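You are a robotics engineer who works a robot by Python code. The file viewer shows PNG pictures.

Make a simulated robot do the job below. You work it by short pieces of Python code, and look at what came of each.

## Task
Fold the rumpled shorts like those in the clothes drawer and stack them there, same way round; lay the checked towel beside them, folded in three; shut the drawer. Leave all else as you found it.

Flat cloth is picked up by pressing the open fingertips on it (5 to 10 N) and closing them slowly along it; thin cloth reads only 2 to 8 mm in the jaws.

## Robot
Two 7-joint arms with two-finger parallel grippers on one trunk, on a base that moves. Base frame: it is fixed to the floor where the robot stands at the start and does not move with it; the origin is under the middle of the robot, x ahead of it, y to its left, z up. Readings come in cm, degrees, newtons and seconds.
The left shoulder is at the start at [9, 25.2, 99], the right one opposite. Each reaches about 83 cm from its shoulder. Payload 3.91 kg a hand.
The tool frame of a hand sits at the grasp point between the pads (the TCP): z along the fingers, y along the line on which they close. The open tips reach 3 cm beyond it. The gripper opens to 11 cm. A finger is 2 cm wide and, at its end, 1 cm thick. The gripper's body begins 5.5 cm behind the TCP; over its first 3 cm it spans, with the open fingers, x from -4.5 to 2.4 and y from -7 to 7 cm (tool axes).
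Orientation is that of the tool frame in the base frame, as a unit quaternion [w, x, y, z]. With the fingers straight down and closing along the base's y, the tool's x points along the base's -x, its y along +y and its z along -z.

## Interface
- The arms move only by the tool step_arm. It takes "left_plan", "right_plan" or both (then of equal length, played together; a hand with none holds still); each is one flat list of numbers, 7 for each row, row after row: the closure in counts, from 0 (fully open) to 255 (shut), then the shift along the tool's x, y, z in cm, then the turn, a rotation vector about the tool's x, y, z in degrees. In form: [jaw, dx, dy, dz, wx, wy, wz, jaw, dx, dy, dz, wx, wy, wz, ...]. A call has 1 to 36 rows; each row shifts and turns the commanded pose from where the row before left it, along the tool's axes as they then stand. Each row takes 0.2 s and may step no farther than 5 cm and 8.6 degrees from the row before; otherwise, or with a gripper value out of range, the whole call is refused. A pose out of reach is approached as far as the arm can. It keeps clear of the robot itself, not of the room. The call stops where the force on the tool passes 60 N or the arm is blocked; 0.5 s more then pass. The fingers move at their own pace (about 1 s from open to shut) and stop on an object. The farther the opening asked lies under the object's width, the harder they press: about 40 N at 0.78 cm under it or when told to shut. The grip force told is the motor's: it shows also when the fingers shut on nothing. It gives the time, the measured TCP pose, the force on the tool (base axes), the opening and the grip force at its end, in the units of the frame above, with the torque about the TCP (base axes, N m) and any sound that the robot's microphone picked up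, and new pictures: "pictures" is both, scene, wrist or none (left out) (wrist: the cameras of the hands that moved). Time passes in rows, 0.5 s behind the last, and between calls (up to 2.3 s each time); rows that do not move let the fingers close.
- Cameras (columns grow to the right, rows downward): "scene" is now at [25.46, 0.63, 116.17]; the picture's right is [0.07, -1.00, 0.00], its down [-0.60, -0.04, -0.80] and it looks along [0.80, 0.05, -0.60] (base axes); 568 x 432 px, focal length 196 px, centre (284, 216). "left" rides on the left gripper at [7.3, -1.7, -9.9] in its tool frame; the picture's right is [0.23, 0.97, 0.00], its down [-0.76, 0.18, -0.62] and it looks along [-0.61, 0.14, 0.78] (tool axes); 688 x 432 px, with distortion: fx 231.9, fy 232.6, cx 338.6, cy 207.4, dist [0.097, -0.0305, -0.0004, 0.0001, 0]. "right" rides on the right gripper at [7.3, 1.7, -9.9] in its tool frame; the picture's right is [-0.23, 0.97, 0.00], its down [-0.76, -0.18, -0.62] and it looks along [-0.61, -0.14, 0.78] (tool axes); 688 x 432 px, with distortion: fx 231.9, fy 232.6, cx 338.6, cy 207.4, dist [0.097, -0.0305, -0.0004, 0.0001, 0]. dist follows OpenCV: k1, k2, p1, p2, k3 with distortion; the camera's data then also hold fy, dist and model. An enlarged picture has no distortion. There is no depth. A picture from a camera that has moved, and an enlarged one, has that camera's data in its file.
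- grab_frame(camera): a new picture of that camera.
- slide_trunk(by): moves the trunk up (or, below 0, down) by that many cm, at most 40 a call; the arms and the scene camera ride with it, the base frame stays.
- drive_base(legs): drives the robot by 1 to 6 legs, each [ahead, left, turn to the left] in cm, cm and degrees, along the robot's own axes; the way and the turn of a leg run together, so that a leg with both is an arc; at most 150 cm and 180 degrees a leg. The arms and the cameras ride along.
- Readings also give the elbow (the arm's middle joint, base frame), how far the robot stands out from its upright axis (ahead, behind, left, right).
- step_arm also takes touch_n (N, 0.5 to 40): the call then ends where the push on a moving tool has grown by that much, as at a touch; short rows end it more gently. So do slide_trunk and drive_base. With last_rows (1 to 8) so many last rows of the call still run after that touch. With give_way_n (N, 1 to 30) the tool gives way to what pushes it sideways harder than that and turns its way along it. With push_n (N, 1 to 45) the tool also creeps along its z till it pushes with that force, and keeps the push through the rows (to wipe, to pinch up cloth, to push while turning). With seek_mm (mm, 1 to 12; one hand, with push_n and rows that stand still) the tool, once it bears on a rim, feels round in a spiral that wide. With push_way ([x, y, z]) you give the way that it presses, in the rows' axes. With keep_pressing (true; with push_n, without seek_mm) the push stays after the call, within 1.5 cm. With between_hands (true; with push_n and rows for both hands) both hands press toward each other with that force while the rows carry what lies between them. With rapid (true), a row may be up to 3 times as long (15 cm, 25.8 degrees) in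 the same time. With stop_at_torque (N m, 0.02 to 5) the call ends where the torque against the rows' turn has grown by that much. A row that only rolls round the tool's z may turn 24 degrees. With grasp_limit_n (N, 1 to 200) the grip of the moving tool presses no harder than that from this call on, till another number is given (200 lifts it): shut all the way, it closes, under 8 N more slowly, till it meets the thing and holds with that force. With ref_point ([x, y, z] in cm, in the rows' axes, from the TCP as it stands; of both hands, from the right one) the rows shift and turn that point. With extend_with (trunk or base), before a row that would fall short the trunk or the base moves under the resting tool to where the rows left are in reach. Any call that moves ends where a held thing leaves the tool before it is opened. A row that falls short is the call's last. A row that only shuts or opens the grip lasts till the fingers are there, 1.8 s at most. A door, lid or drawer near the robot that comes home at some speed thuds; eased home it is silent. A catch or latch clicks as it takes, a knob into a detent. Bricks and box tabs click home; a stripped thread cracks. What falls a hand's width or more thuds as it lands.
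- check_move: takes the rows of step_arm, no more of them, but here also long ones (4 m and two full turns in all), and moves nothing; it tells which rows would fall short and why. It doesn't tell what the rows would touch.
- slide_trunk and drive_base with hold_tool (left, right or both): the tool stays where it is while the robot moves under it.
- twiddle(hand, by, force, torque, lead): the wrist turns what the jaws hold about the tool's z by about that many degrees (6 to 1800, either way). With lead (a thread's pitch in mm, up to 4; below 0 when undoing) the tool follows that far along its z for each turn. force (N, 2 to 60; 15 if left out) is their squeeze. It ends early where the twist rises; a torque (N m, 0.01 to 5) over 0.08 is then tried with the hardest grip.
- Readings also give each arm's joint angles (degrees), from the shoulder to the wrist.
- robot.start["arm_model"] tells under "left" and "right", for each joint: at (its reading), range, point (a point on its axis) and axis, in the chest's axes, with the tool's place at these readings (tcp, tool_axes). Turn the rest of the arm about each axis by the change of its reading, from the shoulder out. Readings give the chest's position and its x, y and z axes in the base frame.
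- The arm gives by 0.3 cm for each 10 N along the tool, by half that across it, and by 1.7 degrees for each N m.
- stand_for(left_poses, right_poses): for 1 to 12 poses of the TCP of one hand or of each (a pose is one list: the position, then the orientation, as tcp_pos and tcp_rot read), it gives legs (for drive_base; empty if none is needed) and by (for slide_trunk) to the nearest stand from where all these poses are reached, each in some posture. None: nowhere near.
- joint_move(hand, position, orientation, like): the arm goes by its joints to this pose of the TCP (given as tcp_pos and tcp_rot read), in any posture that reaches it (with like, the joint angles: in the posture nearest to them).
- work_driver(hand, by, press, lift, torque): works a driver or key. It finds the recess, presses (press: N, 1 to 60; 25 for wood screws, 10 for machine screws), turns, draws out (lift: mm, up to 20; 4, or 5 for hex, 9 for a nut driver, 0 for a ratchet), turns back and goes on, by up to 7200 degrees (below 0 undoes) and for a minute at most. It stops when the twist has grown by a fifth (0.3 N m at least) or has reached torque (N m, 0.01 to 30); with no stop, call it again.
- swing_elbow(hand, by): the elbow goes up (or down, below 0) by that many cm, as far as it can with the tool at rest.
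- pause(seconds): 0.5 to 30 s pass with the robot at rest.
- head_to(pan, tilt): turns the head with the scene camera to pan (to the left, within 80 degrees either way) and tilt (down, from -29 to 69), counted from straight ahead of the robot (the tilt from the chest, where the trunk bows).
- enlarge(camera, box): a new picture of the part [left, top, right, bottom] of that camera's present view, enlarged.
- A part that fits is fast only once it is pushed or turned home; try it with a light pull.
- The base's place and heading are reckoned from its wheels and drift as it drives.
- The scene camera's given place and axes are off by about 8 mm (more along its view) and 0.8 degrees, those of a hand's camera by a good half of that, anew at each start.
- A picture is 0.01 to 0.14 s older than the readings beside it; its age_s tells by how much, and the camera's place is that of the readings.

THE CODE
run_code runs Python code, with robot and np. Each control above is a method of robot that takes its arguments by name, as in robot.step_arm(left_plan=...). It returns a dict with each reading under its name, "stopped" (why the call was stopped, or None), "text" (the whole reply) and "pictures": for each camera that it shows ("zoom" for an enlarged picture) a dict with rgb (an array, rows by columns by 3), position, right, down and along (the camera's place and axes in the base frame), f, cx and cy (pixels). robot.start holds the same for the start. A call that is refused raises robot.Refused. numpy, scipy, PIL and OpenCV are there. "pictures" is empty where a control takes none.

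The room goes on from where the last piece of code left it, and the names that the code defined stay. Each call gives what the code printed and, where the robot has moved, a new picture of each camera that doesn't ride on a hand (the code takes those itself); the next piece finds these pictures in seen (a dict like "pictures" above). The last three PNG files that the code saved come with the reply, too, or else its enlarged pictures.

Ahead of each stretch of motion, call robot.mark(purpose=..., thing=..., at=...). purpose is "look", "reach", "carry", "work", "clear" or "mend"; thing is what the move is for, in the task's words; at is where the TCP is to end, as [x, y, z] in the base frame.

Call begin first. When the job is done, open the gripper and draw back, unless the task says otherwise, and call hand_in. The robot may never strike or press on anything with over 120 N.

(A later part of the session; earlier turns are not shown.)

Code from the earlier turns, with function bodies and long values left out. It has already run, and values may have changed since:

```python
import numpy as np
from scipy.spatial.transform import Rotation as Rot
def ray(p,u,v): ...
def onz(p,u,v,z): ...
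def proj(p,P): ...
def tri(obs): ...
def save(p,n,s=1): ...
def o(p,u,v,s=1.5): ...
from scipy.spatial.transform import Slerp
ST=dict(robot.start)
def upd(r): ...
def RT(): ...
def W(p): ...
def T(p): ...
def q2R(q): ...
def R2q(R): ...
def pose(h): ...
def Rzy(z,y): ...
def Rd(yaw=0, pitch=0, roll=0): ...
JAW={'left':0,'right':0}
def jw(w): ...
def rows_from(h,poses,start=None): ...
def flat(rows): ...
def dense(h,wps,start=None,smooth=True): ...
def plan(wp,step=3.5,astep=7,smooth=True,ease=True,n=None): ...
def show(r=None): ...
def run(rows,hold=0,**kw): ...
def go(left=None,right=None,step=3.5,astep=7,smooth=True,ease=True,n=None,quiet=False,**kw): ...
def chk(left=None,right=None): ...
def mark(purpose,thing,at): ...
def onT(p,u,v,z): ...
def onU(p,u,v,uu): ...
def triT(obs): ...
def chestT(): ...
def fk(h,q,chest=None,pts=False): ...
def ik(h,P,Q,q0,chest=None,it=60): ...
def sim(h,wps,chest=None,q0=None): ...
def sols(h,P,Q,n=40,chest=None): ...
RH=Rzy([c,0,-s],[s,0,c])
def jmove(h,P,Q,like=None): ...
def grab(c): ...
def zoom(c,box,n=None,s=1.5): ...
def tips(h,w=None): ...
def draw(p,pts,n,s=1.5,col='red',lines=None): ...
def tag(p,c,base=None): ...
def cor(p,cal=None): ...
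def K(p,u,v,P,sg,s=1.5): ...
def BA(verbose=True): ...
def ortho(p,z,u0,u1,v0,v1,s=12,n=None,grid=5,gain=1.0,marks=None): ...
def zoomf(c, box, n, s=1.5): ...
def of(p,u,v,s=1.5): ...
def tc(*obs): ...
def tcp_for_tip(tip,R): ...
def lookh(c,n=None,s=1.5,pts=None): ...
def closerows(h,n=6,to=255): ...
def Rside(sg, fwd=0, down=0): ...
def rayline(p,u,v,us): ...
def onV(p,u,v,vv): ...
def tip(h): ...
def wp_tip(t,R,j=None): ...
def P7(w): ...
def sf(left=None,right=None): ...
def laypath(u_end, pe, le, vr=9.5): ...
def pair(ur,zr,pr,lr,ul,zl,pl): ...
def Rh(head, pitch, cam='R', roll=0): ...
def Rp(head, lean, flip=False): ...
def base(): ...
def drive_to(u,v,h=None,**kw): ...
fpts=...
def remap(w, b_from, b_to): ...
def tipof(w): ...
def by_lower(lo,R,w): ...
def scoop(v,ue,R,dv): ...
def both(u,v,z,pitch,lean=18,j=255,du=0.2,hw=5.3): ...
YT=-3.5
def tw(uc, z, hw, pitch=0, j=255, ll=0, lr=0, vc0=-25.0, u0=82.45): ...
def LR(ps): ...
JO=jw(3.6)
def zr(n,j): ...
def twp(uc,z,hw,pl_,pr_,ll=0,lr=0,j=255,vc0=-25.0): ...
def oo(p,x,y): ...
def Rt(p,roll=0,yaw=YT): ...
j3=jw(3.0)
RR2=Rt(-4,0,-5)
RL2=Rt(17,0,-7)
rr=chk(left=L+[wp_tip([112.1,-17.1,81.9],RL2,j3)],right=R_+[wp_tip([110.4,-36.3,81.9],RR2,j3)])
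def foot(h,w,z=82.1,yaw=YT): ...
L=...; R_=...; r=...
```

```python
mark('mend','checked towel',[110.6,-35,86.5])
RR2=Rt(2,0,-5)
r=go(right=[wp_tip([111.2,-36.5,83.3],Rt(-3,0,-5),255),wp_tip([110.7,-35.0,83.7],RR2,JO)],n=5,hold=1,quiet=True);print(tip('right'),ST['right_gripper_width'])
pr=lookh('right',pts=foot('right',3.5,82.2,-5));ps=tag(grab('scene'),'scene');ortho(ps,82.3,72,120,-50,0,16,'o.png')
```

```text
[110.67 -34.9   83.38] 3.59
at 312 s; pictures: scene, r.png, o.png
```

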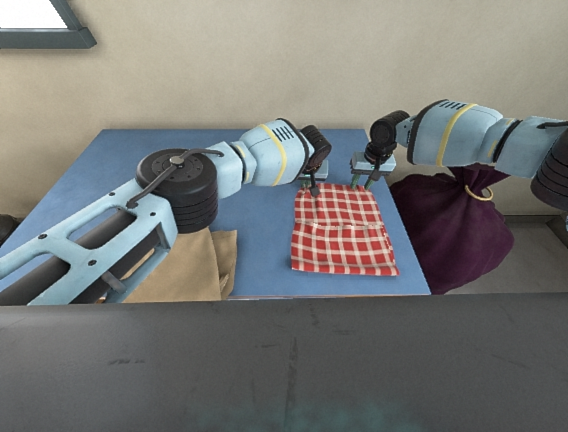

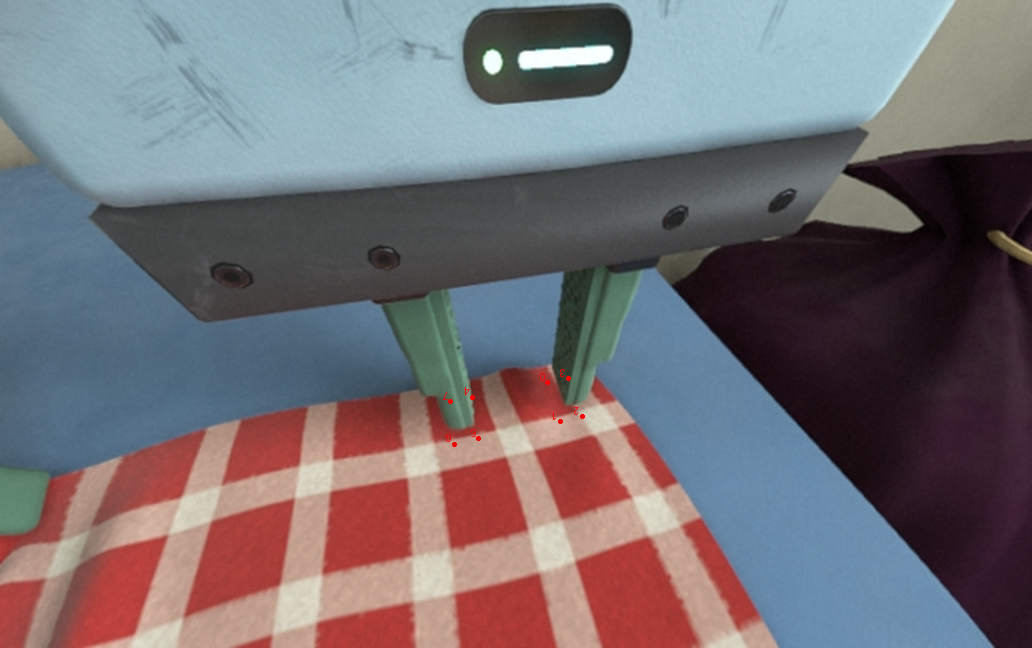

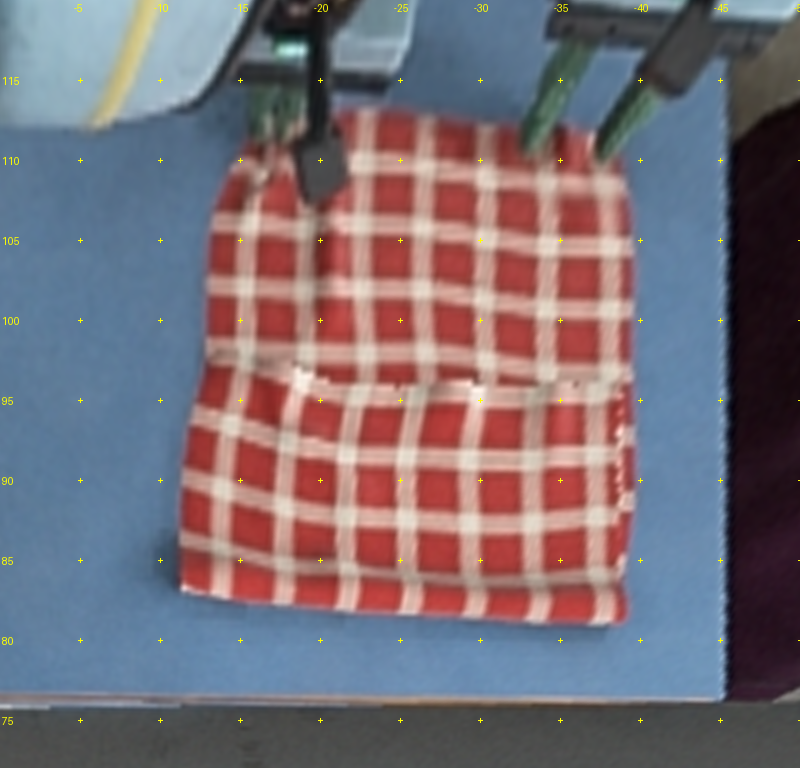

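```python
r=go(right=[wp_tip([110.85,-35.3,82.3],RR2)],step=1.0,quiet=True)
r=run({'right':zr(3,JAW['right'])},push_n=8);print(tip('right'),T(ST['right_ft_force']),r['stopped'])
if ST['right_ft_force'][2]>4:
    n=7
    R_=closerows('right',n)
    for a in R_:a[2]=1.0/n
    r=run({'right':R_},hold=2,push_n=8);show(r);print(tip('left'),tip('right'))
pr=lookh('right')
```

```text
[110.86 -35.33  82.37] [-1.2  -0.08  9.4 ] None
left p [111.37 -16.98  85.18] z [ 0.3  -0.04 -0.95] y [0.12 0.99 0.  ] F [-0.87  2.4   7.3 ] w 0.22 g 40.1 q [102.9, -15.9, -104.1, 37.0, 78.9, -64.0, 51.8] el [ 85.78   5.9  110.92]
right p [110.87 -34.46  85.36] z [ 0.04 -0.01 -1.  ] y [ 0.09  1.   -0.01] F [-0.32 -2.58  7.5 ] w 0.22 g 39.9 q [112.2, 31.8, -113.2, 67.4, 96.8, -66.7, 39.9] el [ 84.93 -47.84 115.41]
  > right joints allow a turn about the tool's z of: [130.0, -210.0]
[112.26 -17.08  82.32] [110.98 -34.5   82.36]
at 316 s; pictures: scene, r.png
```

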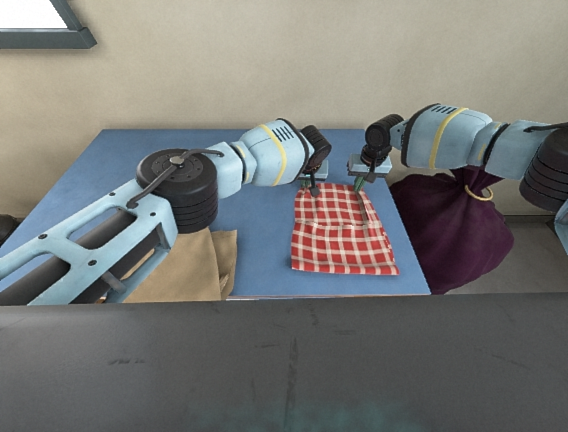

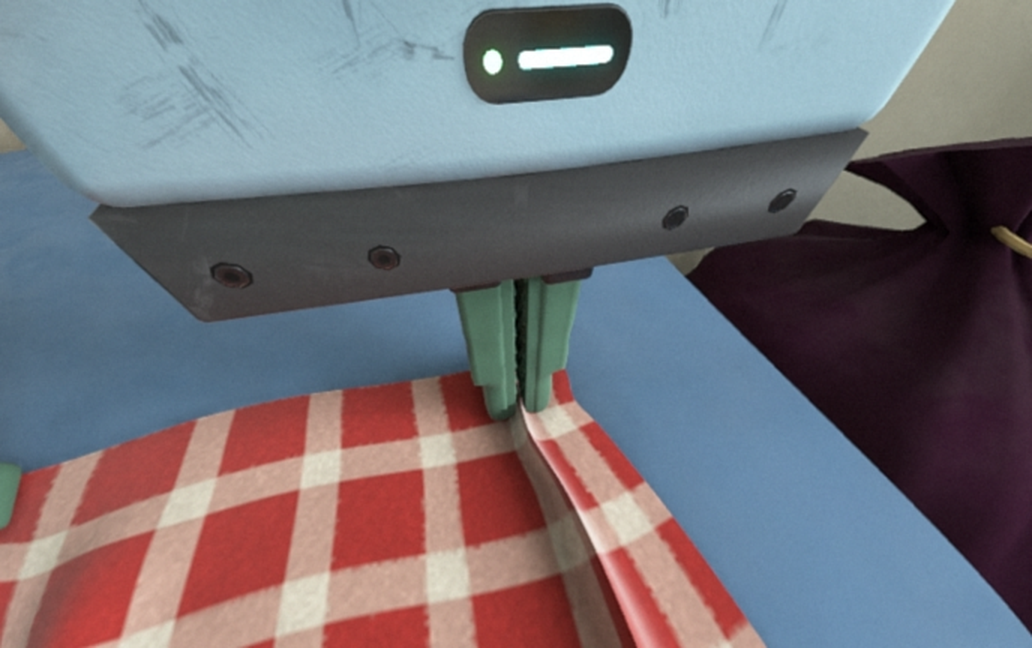

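```python
b0=base();b1=np.array([36.0,-7.2+0.6,b0[2]]);print(b0)
A=[twp(111.2,84.8,8.8,30,20,vc0=-24.0),twp(109,87.3,8.9,46,42,vc0=-24.1),twp(105.5,88.4,9.0,55,55,vc0=-24.2)]
B=[twp(89.5,87.6,9.0,68,68,vc0=-24.7),twp(87.3,87.2,9.0,82,82,vc0=-24.7)]
Bm=[tuple(remap(w,b1,b0) for w in p) for p in B]
chk(**LR(A+Bm));
A2=A+[twp(99,88.8,9.0,58,58,vc0=-24.4),twp(93.5,88.2,9.0,62,62,vc0=-24.6)]
chk(**LR(A2+B));
```

```text
[49.53 -7.24 -0.3 ]
every row is in reach
every row is in reach
at 316 s; pictures: scene
```

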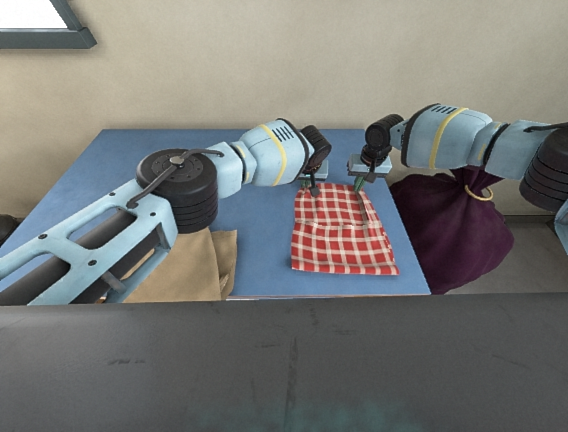

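```python
mark('work','checked towel',[89.5,-25.2,90])
r=go(**LR(A),step=2.2,astep=7,quiet=True);print(r['stopped'],ST['left_gripper_width'],ST['right_gripper_width'])
if min(ST['left_gripper_width'],ST['right_gripper_width'])>0.1 and not r['stopped']:
    drive_to(36.3,-6.7,b0[2]);print(tip('left'),tip('right'))
pl=lookh('left');pr=lookh('right');ps=tag(grab('scene'),'scene');ortho(ps,82.3,72,120,-50,0,16,'o.png')
```

```text
None 0.22 0.22
left p [ 90.33 -15.99  89.87] z [ 0.81 -0.05 -0.58] y [ 0.06  1.   -0.  ] F [-0.53  0.83  0.1 ] w 0.22 g 39.9 q [113.9, -6.4, -119.5, 90.1, 33.3, -75.0, 116.1] el [ 74.74  12.02 116.  ]
right p [ 89.24 -33.85  89.65] z [ 0.82 -0.05 -0.57] y [0.06 1.   0.01] F [0.65 0.4  0.  ] w 0.22 g 40.0 q [109.7, 56.1, -118.7, 123.3, 8.4, -64.8, 104.0] el [ 62.71 -58.26 114.4 ]
base [36.48 -7.06 -0.1 ]
[ 92.76 -16.15  88.13] [ 91.7  -33.98  87.93]
at 320 s; pictures: scene, l.png, r.png, o.png
```

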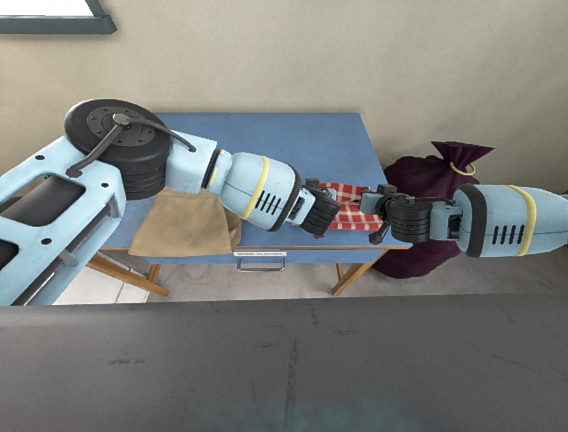

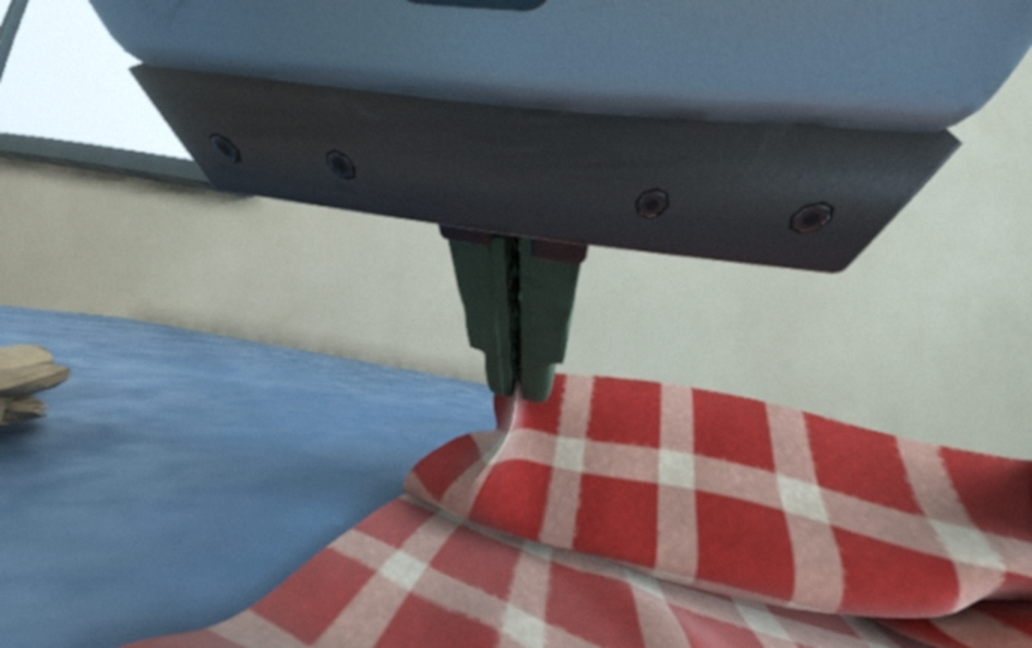

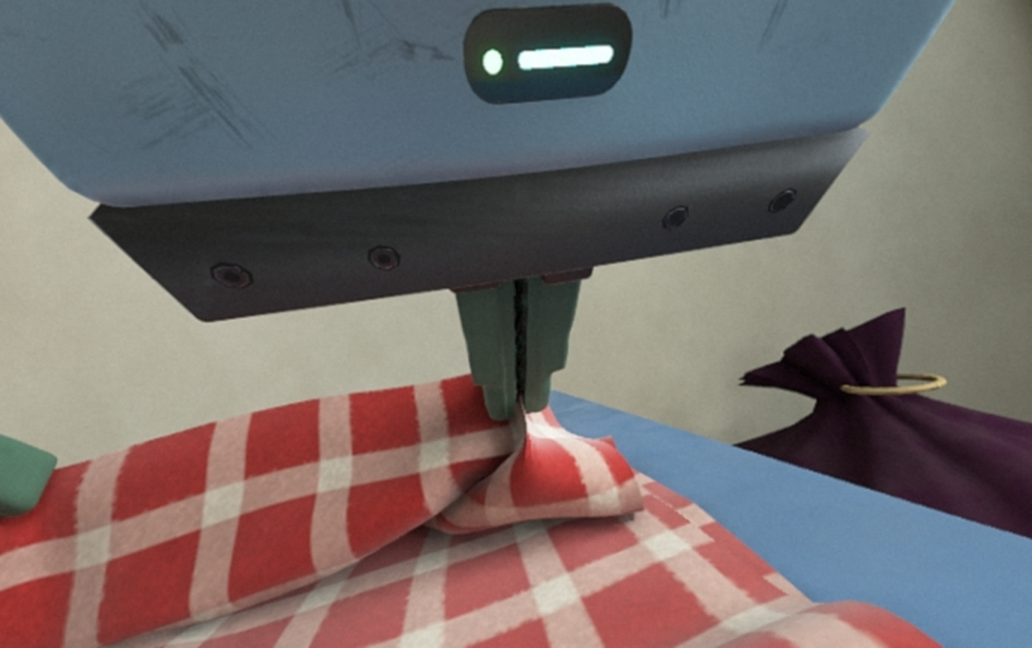

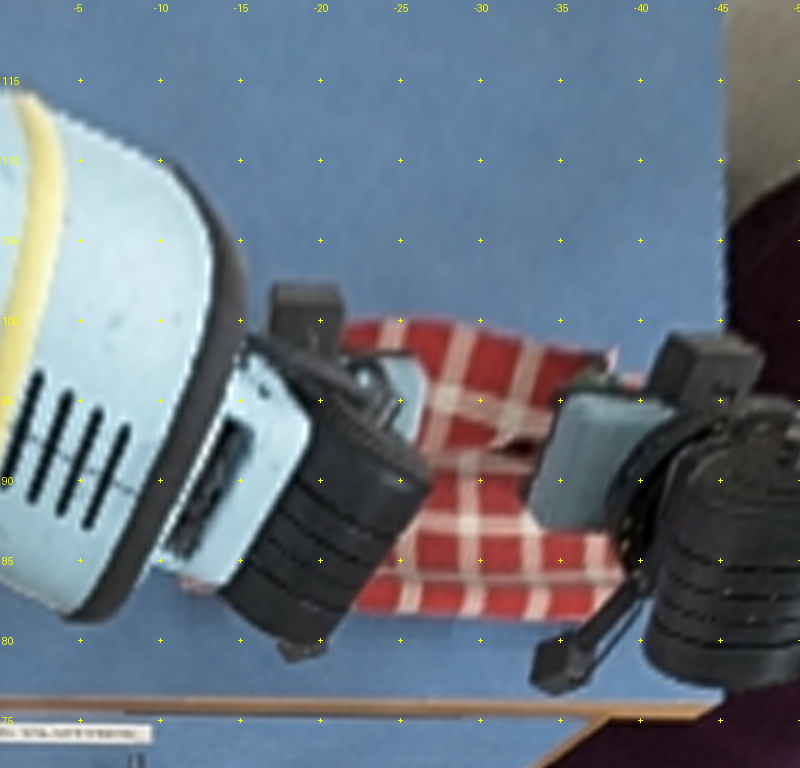

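```python
B=[twp(90.3,88.1,9.0,67,67,vc0=-24.6),twp(88.2,88.0,9.0,83,83,vc0=-24.7)]
rr=chk(**LR(B))
if 'short' not in rr['text']:
    r=go(**LR(B),step=2,astep=6);print(tip('left'),tip('right'))
pl=lookh('left');pr=lookh('right');zoom('scene',[280,160,410,260],'s.png',1.4);
```

```text
every row is in reach
left p [ 85.75 -15.89  88.4 ] z [ 0.99 -0.07 -0.12] y [0.07 1.   0.  ] F [-1.31 -0.7   0.2 ] w 0.22 g 40.4 q [99.4, -9.3, -125.3, 91.5, -2.6, -100.0, 123.7] el [ 73.04  10.54 107.49]
right p [ 84.61 -33.83  88.43] z [ 0.99 -0.06 -0.13] y [0.06 1.   0.  ] F [1.17 1.59 0.  ] w 0.22 g 40.5 q [92.7, 55.0, -122.4, 124.0, -37.3, -84.8, 120.2] el [ 61.34 -57.99 107.98]
  > left joints allow a turn about the tool's z of: [50.0, -100.0]
  > right joints allow a turn about the tool's z of: [60.0, -300.0]
[ 88.72 -16.08  88.04] [ 87.58 -34.01  88.05]
at 322 s; pictures: scene, l.png, r.png, s.png
```

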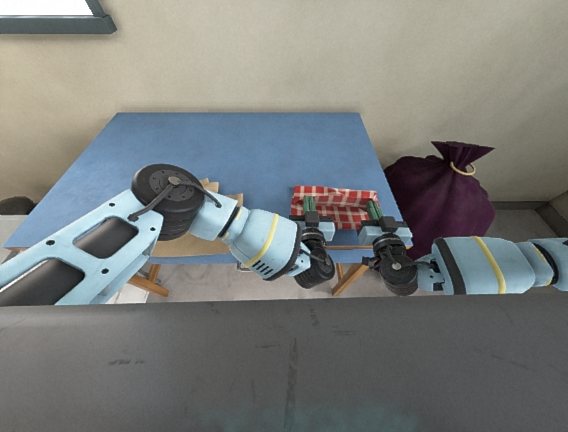

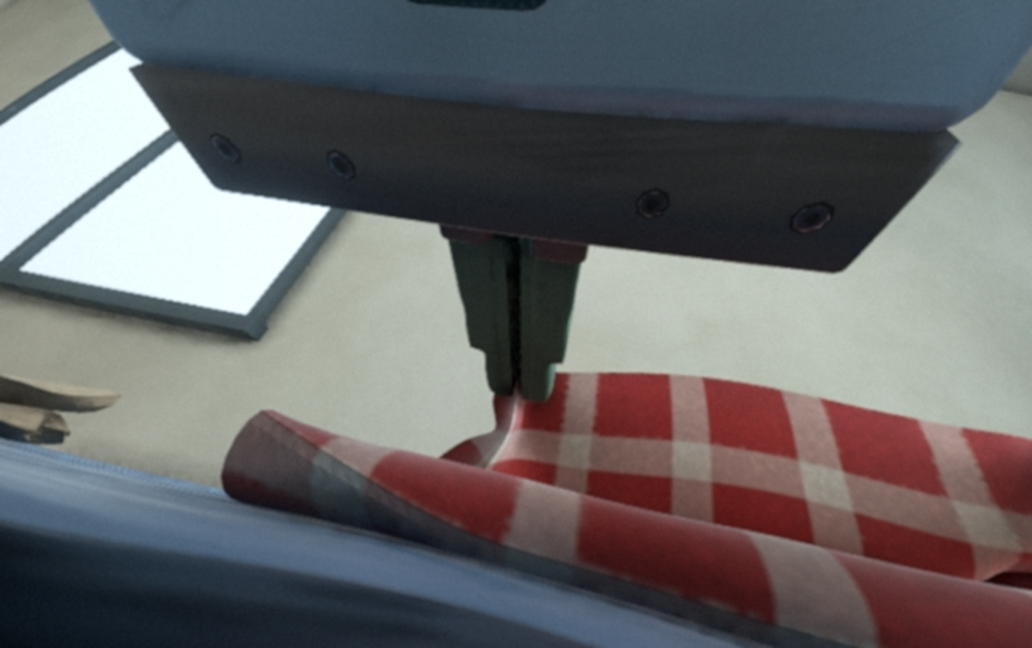

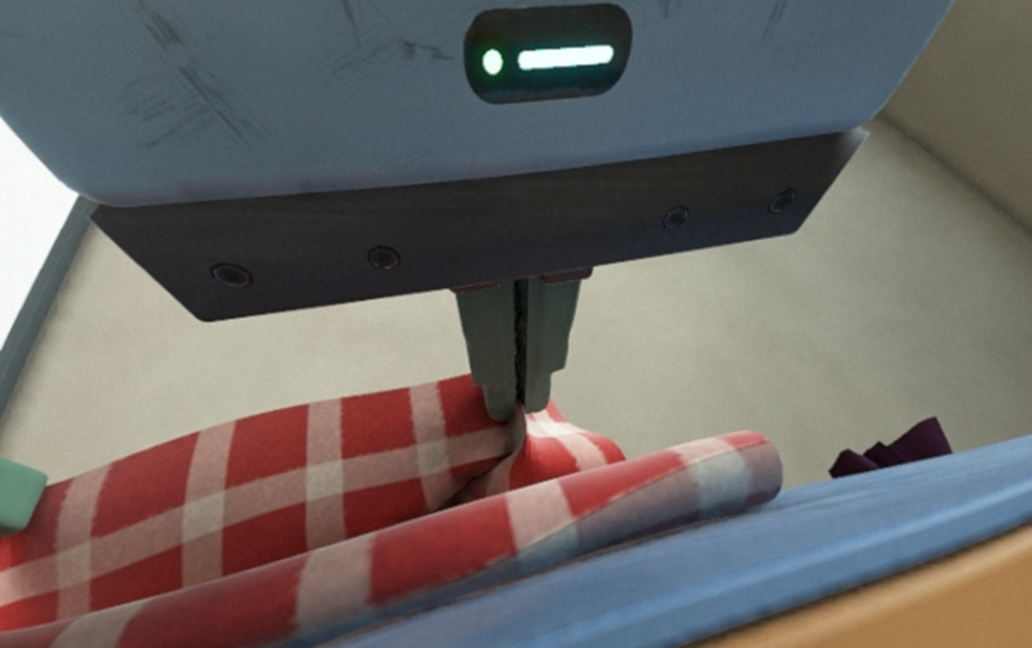

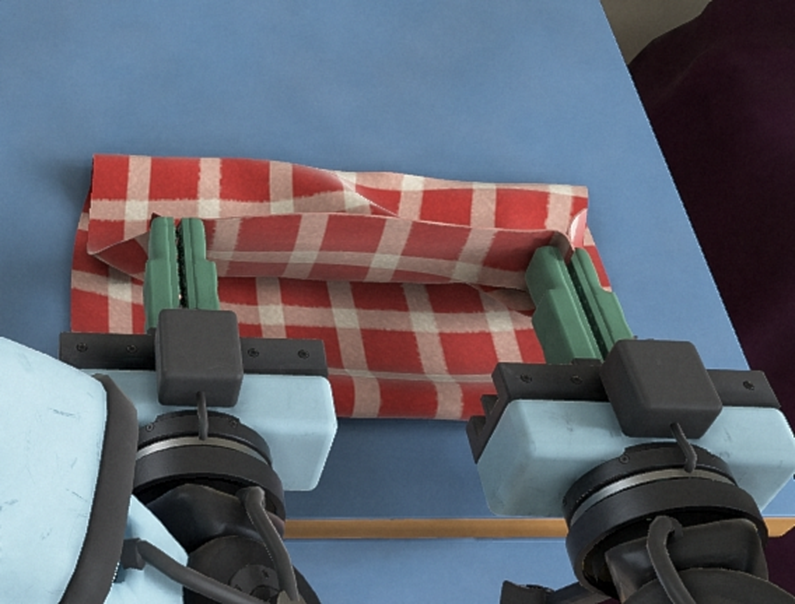

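```python
ps=tag(grab('scene'),'scene');zz=tag(zoom('scene',[280,160,410,260]),'scene')
ortho(zz,83,74,106,-46,-6,24,'o.png');print(zz['rgb'].shape)
```

```text
(432, 568, 3)
at 322 s; pictures: o.png
```

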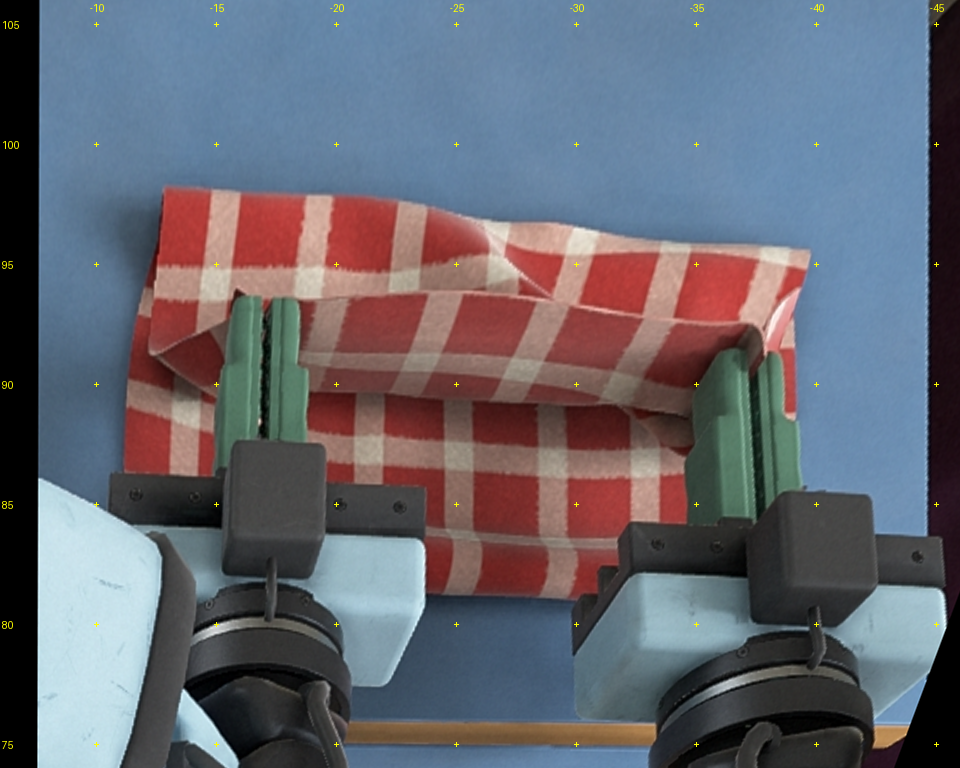

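```python
B=[twp(85.6,87.1,9.1,95,95,vc0=-24.7)]
Cc=[twp(84.8,86.8,9.4,95,95,0,0,JO,vc0=-24.7)]
D=[twp(77,87.3,9.6,85,85,0,0,JO,vc0=-24.7)]
rr=chk(**LR(B+Cc+D))
if 'short' not in rr['text']:
    r=go(**LR(B),step=1.2,astep=5,quiet=True);print(r['stopped'])
    mark('clear','checked towel',[74,-24.4,87.5])
    go(**LR(Cc),n=3,ease=False,quiet=True)
    r=go(**LR(D),step=2.5);print(tip('left'),tip('right'))
zz=tag(zoom('scene',[280,160,410,260],'s.png',1.4),'scene');ortho(zz,82.8,74,106,-46,-6,24,'o.png');pl=lookh('left')
```

```text
every row is in reach
None
left p [ 74.61 -14.59  87.56] z [ 0.99 -0.06 -0.09] y [ 0.06  1.   -0.  ] F [-1.31  0.61  0.2 ] w 3.55 g 0.0 q [73.8, -1.3, -112.3, 103.5, -35.5, -111.2, 99.9] el [66.84 14.78 95.11]
right p [ 73.49 -33.77  87.63] z [ 0.99 -0.06 -0.09] y [0.06 1.   0.  ] F [1.1  0.07 0.3 ] w 3.63 g 0.0 q [75.3, 59.8, -121.3, 134.3, -55.9, -96.5, 114.9] el [ 56.05 -59.57 104.09]
  > left joints allow a turn about the tool's z of: [280.0, -100.0]
  > right joints allow a turn about the tool's z of: [60.0, -290.0]
[ 77.59 -14.77  87.3 ] [ 76.47 -33.96  87.36]
at 326 s; pictures: scene, s.png, o.png, l.png
```

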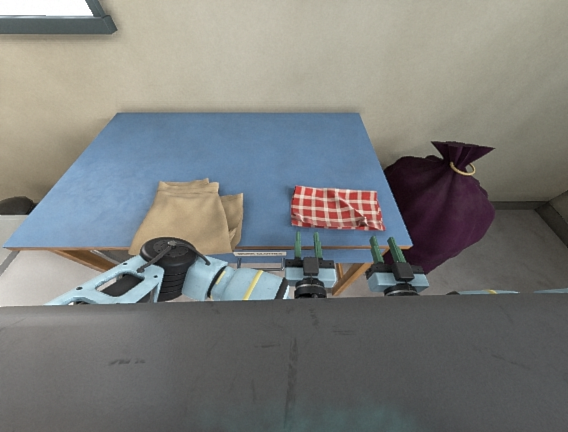

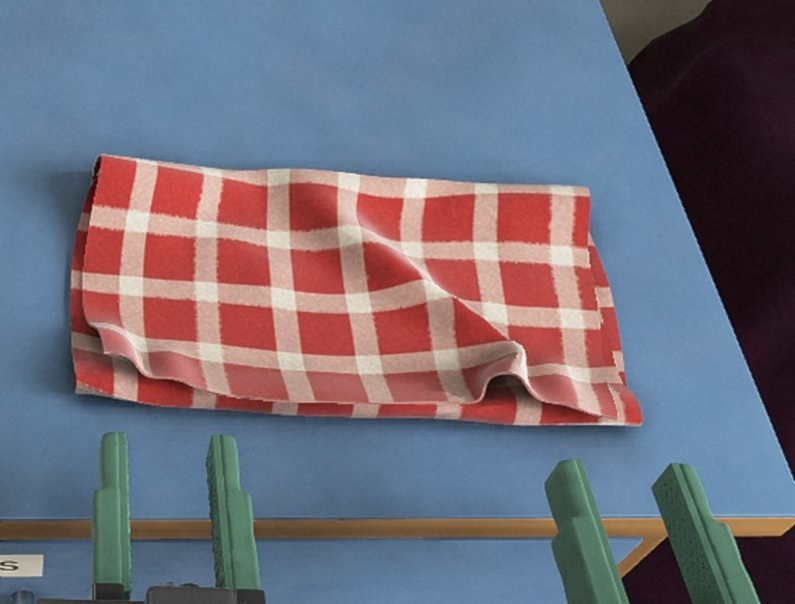

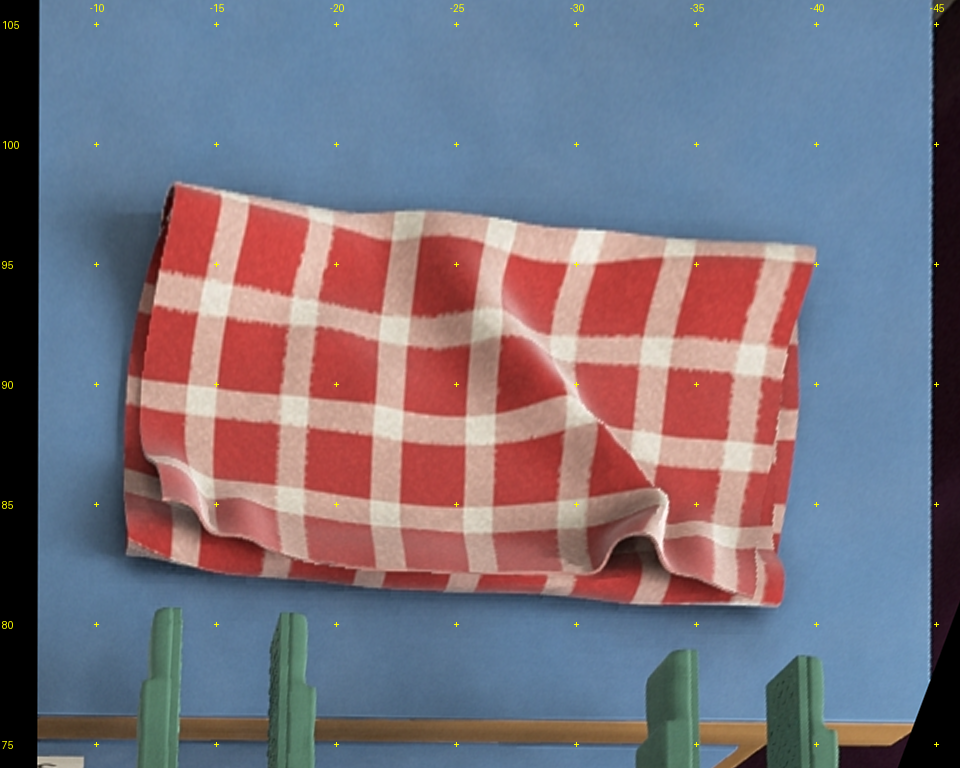

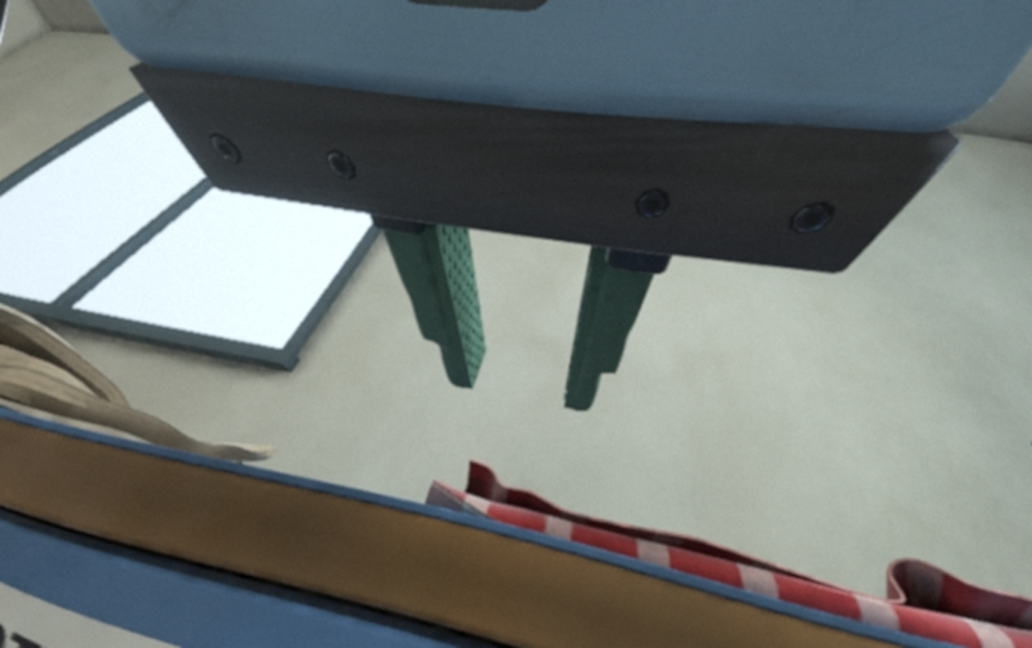

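```python
b0=base();print(b0,ST['stands out'],[ (k,ST[k]) for k in ST if 'chest' in k or 'trunk' in k])
def RM(ws,b1): return [remap(w,b1,b0) for w in ws]
Rr_park=Rd(90,70,18)
for b1 in ([8,5,0],[13,5,0],[18,5,0]):
    print('---',b1)
    HL=[([66,-1,75],RH,JO),([72.3,-1,72.65],RH,JO),([52,-0.4,72.65],RH,255),([32.3,0.2,72.65],RH,255),([27,0.2,74.5],RH,JO),([28,8,88],RH,JO)]
    chk(left=RM(HL,b1))
    S=[both(66,19,84,72),both(77,19,82.5,75),both(70,19,96,50),both(73,-8.6,99,20),both(62,-8.6,88,20),both(49.5,-8.6,74.5,20)]
    chk(left=RM([s[0] for s in S],b1),right=RM([s[1] for s in S],b1))
```

```text
[36.45 -7.07 -0.1 ] [42.0, 28.0, 32.0, 60.0] [('trunk travel left (down, up)', [-43.1, 8.3]), ('chest position', [38.64, -12.89, 117.84]), ('chest axes', [[0.9083, -0.1355, -0.3958], [0.1476, 0.9891, 0.0001], [0.3915, -0.0585, 0.9183]])]
--- [8, 5, 0]
left hand would fall short: row 2, 5, 6 (row 2: the arm would meet the robot's body; short by 0.6 cm and 0.0 degrees; no clear posture reaches the last pose from here; it does with the base -10.0 cm ahead and 0.0 to the left; with extend_with the robot looks for a place from which the rows are in reach)
every row is in reach
--- [13, 5, 0]
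left hand would fall short: row 5, 6 (row 5: the arm would meet the robot's body; short by 5.6 cm and 0.0 degrees; no clear posture reaches the last pose from here; it does with the base -14.1 cm ahead and 14.1 to the left; with extend_with the robot looks for a place from which the rows are in reach)
every row is in reach
--- [18, 5, 0]
left hand would fall short: row 4, 5, 6 (row 4: the arm would meet the robot's body; short by 5.5 cm and 0.0 degrees; no clear posture reaches the last pose from here; it does with the base -20.0 cm ahead and 0.0 to the left; with extend_with the robot looks for a place from which the rows are in reach)
every row is in reach
at 326 s; pictures: scene
```

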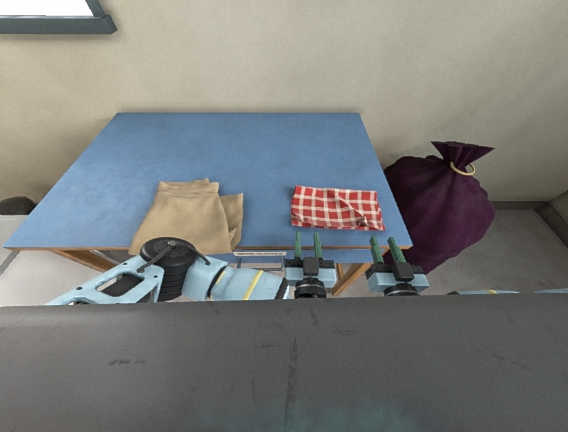

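```python
RH2=Rzy([np.cos(np.radians(30)),0,-np.sin(np.radians(30))],[np.sin(np.radians(30)),0,np.cos(np.radians(30))])
for b1 in ([8,-3,0],[5,0,0],[5,-4,0],[10,-7,0]):
    print('---',b1)
    HL=[([66,-1,75],RH,JO),([72.3,-1,72.65],RH,JO),([52,-0.4,72.65],RH,255),([32.3,0.2,72.65],RH,255),([28.3,0.2,74.2],RH,JO),([30,8,84],RH2,JO),([42,18,92],RH2,JO)]
    chk(left=RM(HL,b1))
    S=[both(66,19,84,72),both(77,19,82.5,75),both(70,19,96,50),both(73,-8.6,99,20),both(62,-8.6,88,20),both(49.5,-8.6,74.5,20)]
    chk(left=RM([s[0] for s in S],b1),right=RM([s[1] for s in S],b1))
```

```text
--- [8, -3, 0]
left hand would fall short: row 5, 6, 7 (row 5: the arm would meet the robot's body; short by 0.8 cm and 0.0 degrees; the last pose is in reach with the trunk moved by 5.0 cm; with extend_with the robot looks for a place from which the rows are in reach)
every row is in reach
--- [5, 0, 0]
left hand would fall short: row 6, 7 (row 6: the arm would meet the robot's body; short by 5.0 cm and 4.0 degrees; the last pose is in reach with the trunk moved by 5.0 cm; with extend_with the robot looks for a place from which the rows are in reach)
every row is in reach
--- [5, -4, 0]
left hand would fall short: row 6, 7 (row 6: the arm would meet the robot's body; short by 5.1 cm and 4.0 degrees; the last pose is in reach with the trunk moved by 5.0 cm; with extend_with the robot looks for a place from which the rows are in reach)
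right hand would fall short: row 2 (row 2: the arm would meet the robot's body; short by 4.2 cm and 1.0 degrees; another posture of the arm reaches the last pose; with extend_with the robot looks for a place from which the rows are in reach)
--- [10, -7, 0]
left hand would fall short: row 5, 6, 7 (row 5: the arm would meet the robot's body; short by 3.2 cm and 0.0 degrees; no clear posture reaches the last pose from here; it does with the base 0.0 cm ahead and 20.0 to the left; it does with the tool turned by [-4.0, -30.0, 0.0] degrees about the base axes; with extend_with the robot looks for a place from which the rows are in reach)
right hand would fall short: row 2 (row 2: the arm would meet the robot's body; short by 4.8 cm and 1.0 degrees; the last pose is in reach with the trunk moved by -5.0 cm; with extend_with the robot looks for a place from which the rows are in reach)
at 326 s; pictures: scene
```

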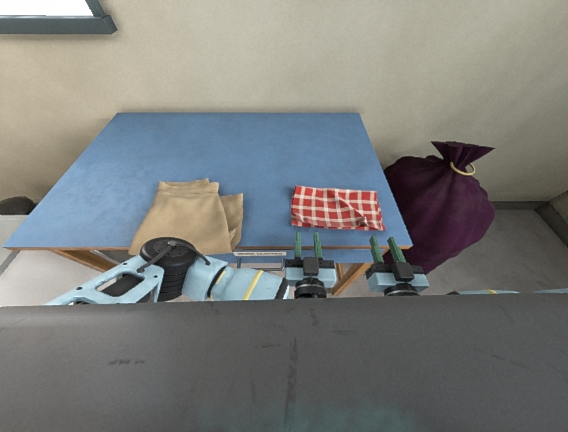

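```python
def RHp(p,yaw=0): return Rot.from_euler('z',yaw,degrees=True)*Rzy([np.cos(np.radians(p)),0,-np.sin(np.radians(p))],[np.sin(np.radians(p)),0,np.cos(np.radians(p))])
for b1 in ([5,0,0],[7,0,0]):
  for tail in ([([29,4,78],RHp(20,-20),JO),([32,9,85],RHp(22,-35),JO),([46,18,90],RHp(20,-25),JO)],
               [([29,2,79],RHp(25,-30),JO),([31,4,84],RHp(30,-45),JO),([46,16,90],RHp(20,-25),JO)],
               [([29,0.5,80],RHp(15,-10),JO),([32,3,84],RHp(10,-15),JO),([46,16,89],RHp(15,-18),JO)]):
    print('---',b1)
    HL=[([66,-1,75],RH,JO),([72.3,-1,72.65],RH,JO),([52,-0.4,72.65],RH,255),([32.3,0.2,72.65],RH,255),([28.6,0.2,74.0],RH,JO)]+tail
    chk(left=RM(HL,b1))
```

```text
--- [5, 0, 0]
every row is in reach
--- [5, 0, 0]
every row is in reach
--- [5, 0, 0]
every row is in reach
--- [7, 0, 0]
left hand would fall short: row 6, 7, 8 (row 6: the arm would meet the robot's body; short by 4.9 cm and 18.0 degrees; another posture of the arm reaches the last pose; with extend_with the robot looks for a place from which the rows are in reach)
--- [7, 0, 0]
left hand would fall short: row 6, 7, 8 (row 6: the arm would meet the robot's body; short by 4.9 cm and 28.0 degrees; another posture of the arm reaches the last pose; with extend_with the robot looks for a place from which the rows are in reach)
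--- [7, 0, 0]
left hand would fall short: row 6, 7, 8 (row 6: the arm would meet the robot's body; short by 5.5 cm and 11.0 degrees; another posture of the arm reaches the last pose; with extend_with the robot looks for a place from which the rows are in reach)
at 326 s; pictures: scene
```

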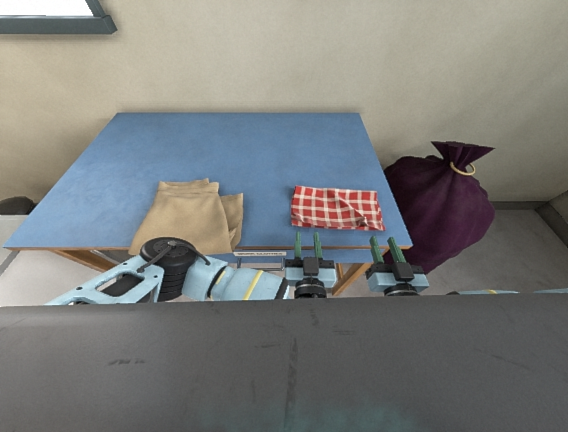

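```python
mark('reach','clothes drawer handle',[42.6,-7.5,87.5])
drive_to(4.5,0.2,0);b0=base()
ps=tag(grab('scene'),'scene');zz=tag(zoom('scene',[230,140,340,230],'s.png',1.5),'scene');ortho(ps,82.5,68,110,-48,42,11,'o.png')
```

```text
left p [43.32 -7.26 87.63] z [ 0.99 -0.06 -0.09] y [ 0.06  1.   -0.  ] F [-1.02  0.76  0.3 ] w 3.55 g 0.1 q [73.9, -1.3, -112.3, 103.5, -35.3, -111.2, 99.9] el [35.49 22.07 95.1 ]
right p [ 42.15 -26.47  87.64] z [ 0.99 -0.06 -0.09] y [0.06 1.   0.  ] F [ 1.13 -0.13 -0.1 ] w 3.63 g 0.0 q [75.2, 59.7, -121.3, 134.2, -56.0, -96.6, 114.9] el [ 24.7  -52.28 104.11]
base [5.01 0.28 0.3 ]
at 329 s; pictures: scene, s.png, o.png
```

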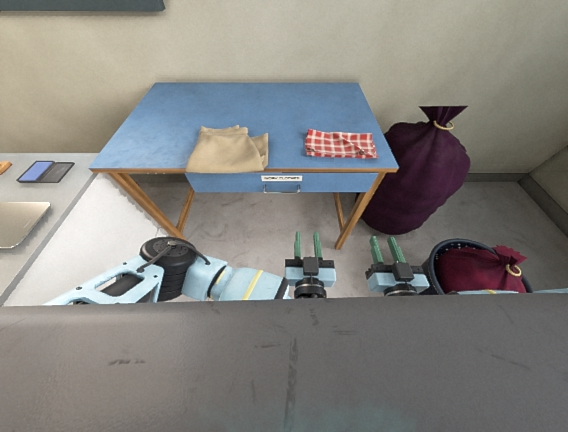

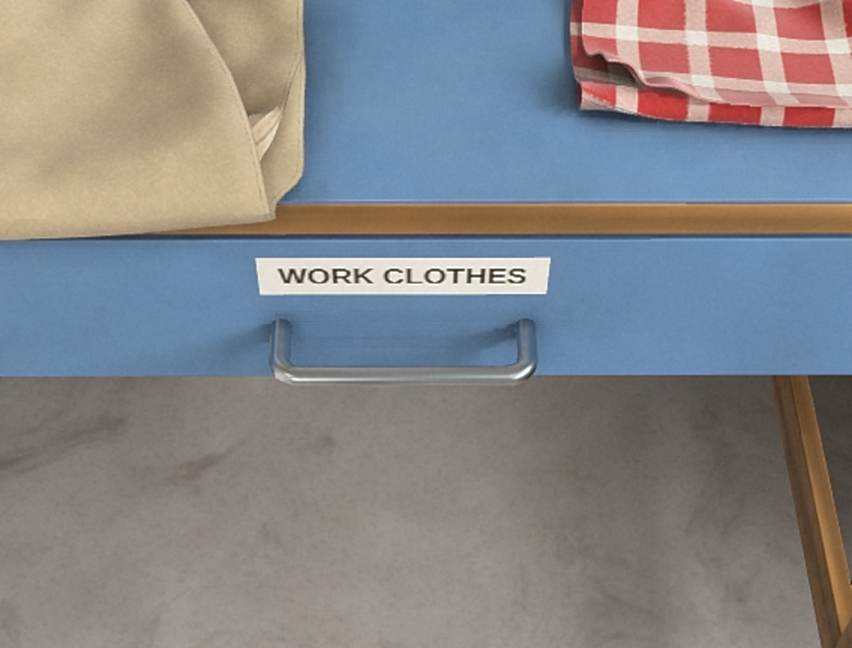

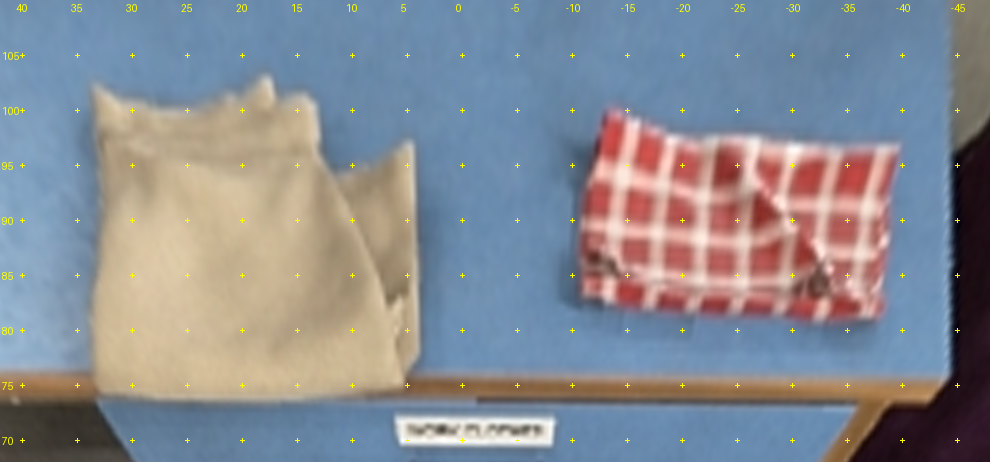

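```python
L=[([53,-4,82],Rot.from_euler('x',50,degrees=True)*Rd(0,78,0),JO),([65.5,-1,75.1],RH,JO)]
L=[([54,-3.8,81.5],Slerp([0,1],Rot.concatenate([pose('left')[1],RH]))(0.55),JO),([65.5,-1,75.1],RH,JO)]
Rw=Rd(90,70,18)
R_=[([45,-22,90],Slerp([0,1],Rot.concatenate([pose('right')[1],Rw]))(0.55),jw(5)),([48,-17,92],Rw,jw(6))]
rr=chk(left=L,right=R_)
if 'short' not in rr['text']:
    mark('reach','clothes drawer handle',[72.3,-1,72.65])
    r=go(left=L,right=R_,step=3.5,astep=8)
    pl=tag(grab('left'),'left');draw(cor(pl),W(np.array([[73.2,-8.4,72.3],[73.2,-1.75,72.3],[73.2,4.9,72.3]])),None,1.5).rotate(90,expand=True).save('l.png')
```

```text
every row is in reach
left p [65.42 -0.98 75.02] z [ 0.94  0.   -0.34] y [0.34 0.   0.94] F [-0.93  0.77  0.3 ] w 3.55 g 0.0 q [85.9, -1.7, -120.0, 62.9, -6.1, -68.3, 32.5] el [ 39.37  21.93 100.42]
right p [ 48.01 -16.98  91.97] z [ 0.9   0.31 -0.32] y [-0.34 -0.   -0.94] F [ 1.13 -0.13 -0.1 ] w 5.99 g 0.0 q [100.1, 55.8, -123.1, 139.6, -27.2, -70.0, 21.8] el [ 30.56 -50.99 110.71]
  > left joints allow a turn about the tool's z of: [220.0, -190.0]
  > right joints allow a turn about the tool's z of: [270.0, -210.0]
at 332 s; pictures: scene, l.png
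```

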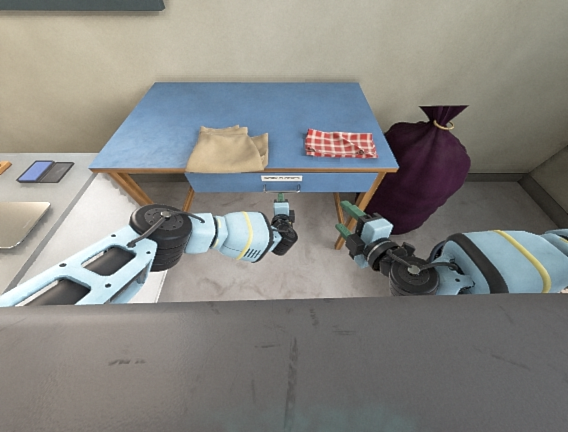

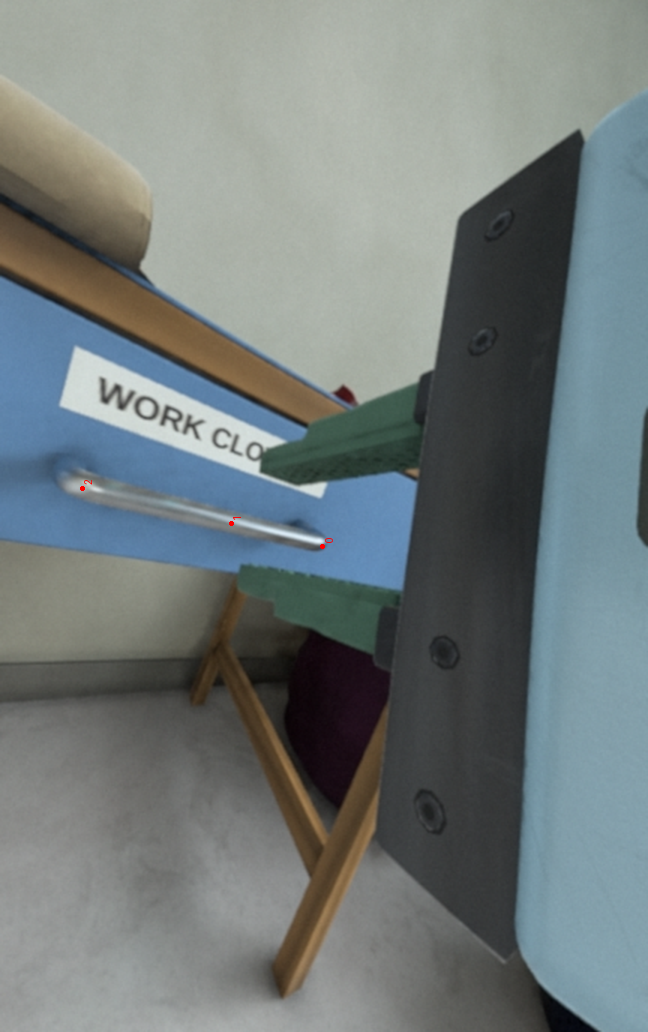

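```python
r=go(left=[([72.3,-1,72.8],RH,JO)],step=2.0,quiet=True);print(r['stopped'],T(ST['left_ft_force']))
r=run({'left':[[255,0,0,0,0,0,0]]});print(ST['left_gripper_width'],T(ST['left_ft_force']),r['stopped'])
if 0.8<ST['left_gripper_width']<1.6:
    mark('work','clothes drawer',[32.3,0.2,72.8])
    p,R=pose('left')
    r=go(left=[(p+[-35,1.0,0],R,255)],step=2.4,give_way_n=8)
    if not r['stopped']:
        p,R=pose('left')
        r=go(left=[(p+[-5,0.15,0],R,255)],step=0.5,ease=False,touch_n=25)
ps=tag(grab('scene'),'scene');ortho(ps,72,36,84,-42,40,12,'o.png')
```

```text
None [-1.21  0.63 -0.1 ]
1.18 [-0.32  0.76  1.7 ] None
left p [38.08 -0.1  72.99] z [ 0.94  0.   -0.34] y [0.34 0.   0.94] F [13.94 -5.88  2.2 ] w 1.18 g 39.7 q [66.0, 4.7, -123.2, 98.1, -27.0, -108.5, 28.2] el [32.01 25.78 91.41]
right p [ 48.08 -17.06  91.9 ] z [ 0.9   0.31 -0.32] y [-0.34  0.   -0.94] F [ 1.23 -0.12  0.  ] w 5.99 g 0.2 q [100.0, 55.9, -123.1, 139.6, -27.3, -70.0, 21.9] el [ 30.57 -50.98 110.62]
  > left joints allow a turn about the tool's z of: [230.0, -170.0]
left p [33.33 -0.06 73.06] z [ 0.94  0.   -0.34] y [0.34 0.   0.94] F [ 19.02 -11.38   0.  ] w 1.18 g 40.0 q [49.4, 10.1, -111.5, 100.2, -46.2, -105.2, 15.2] el [24.2  28.63 86.69]
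right p [ 48.16 -17.1   91.86] z [ 0.9   0.31 -0.32] y [-0.34  0.   -0.94] F [ 1.4   0.11 -0.1 ] w 5.99 g 0.2 q [100.0, 55.8, -123.1, 139.5, -27.3, -70.0, 22.0] el [ 30.57 -50.99 110.7 ]
  > left joints allow a turn about the tool's z of: [200.0, -170.0]
at 341 s; pictures: scene, o.png
```

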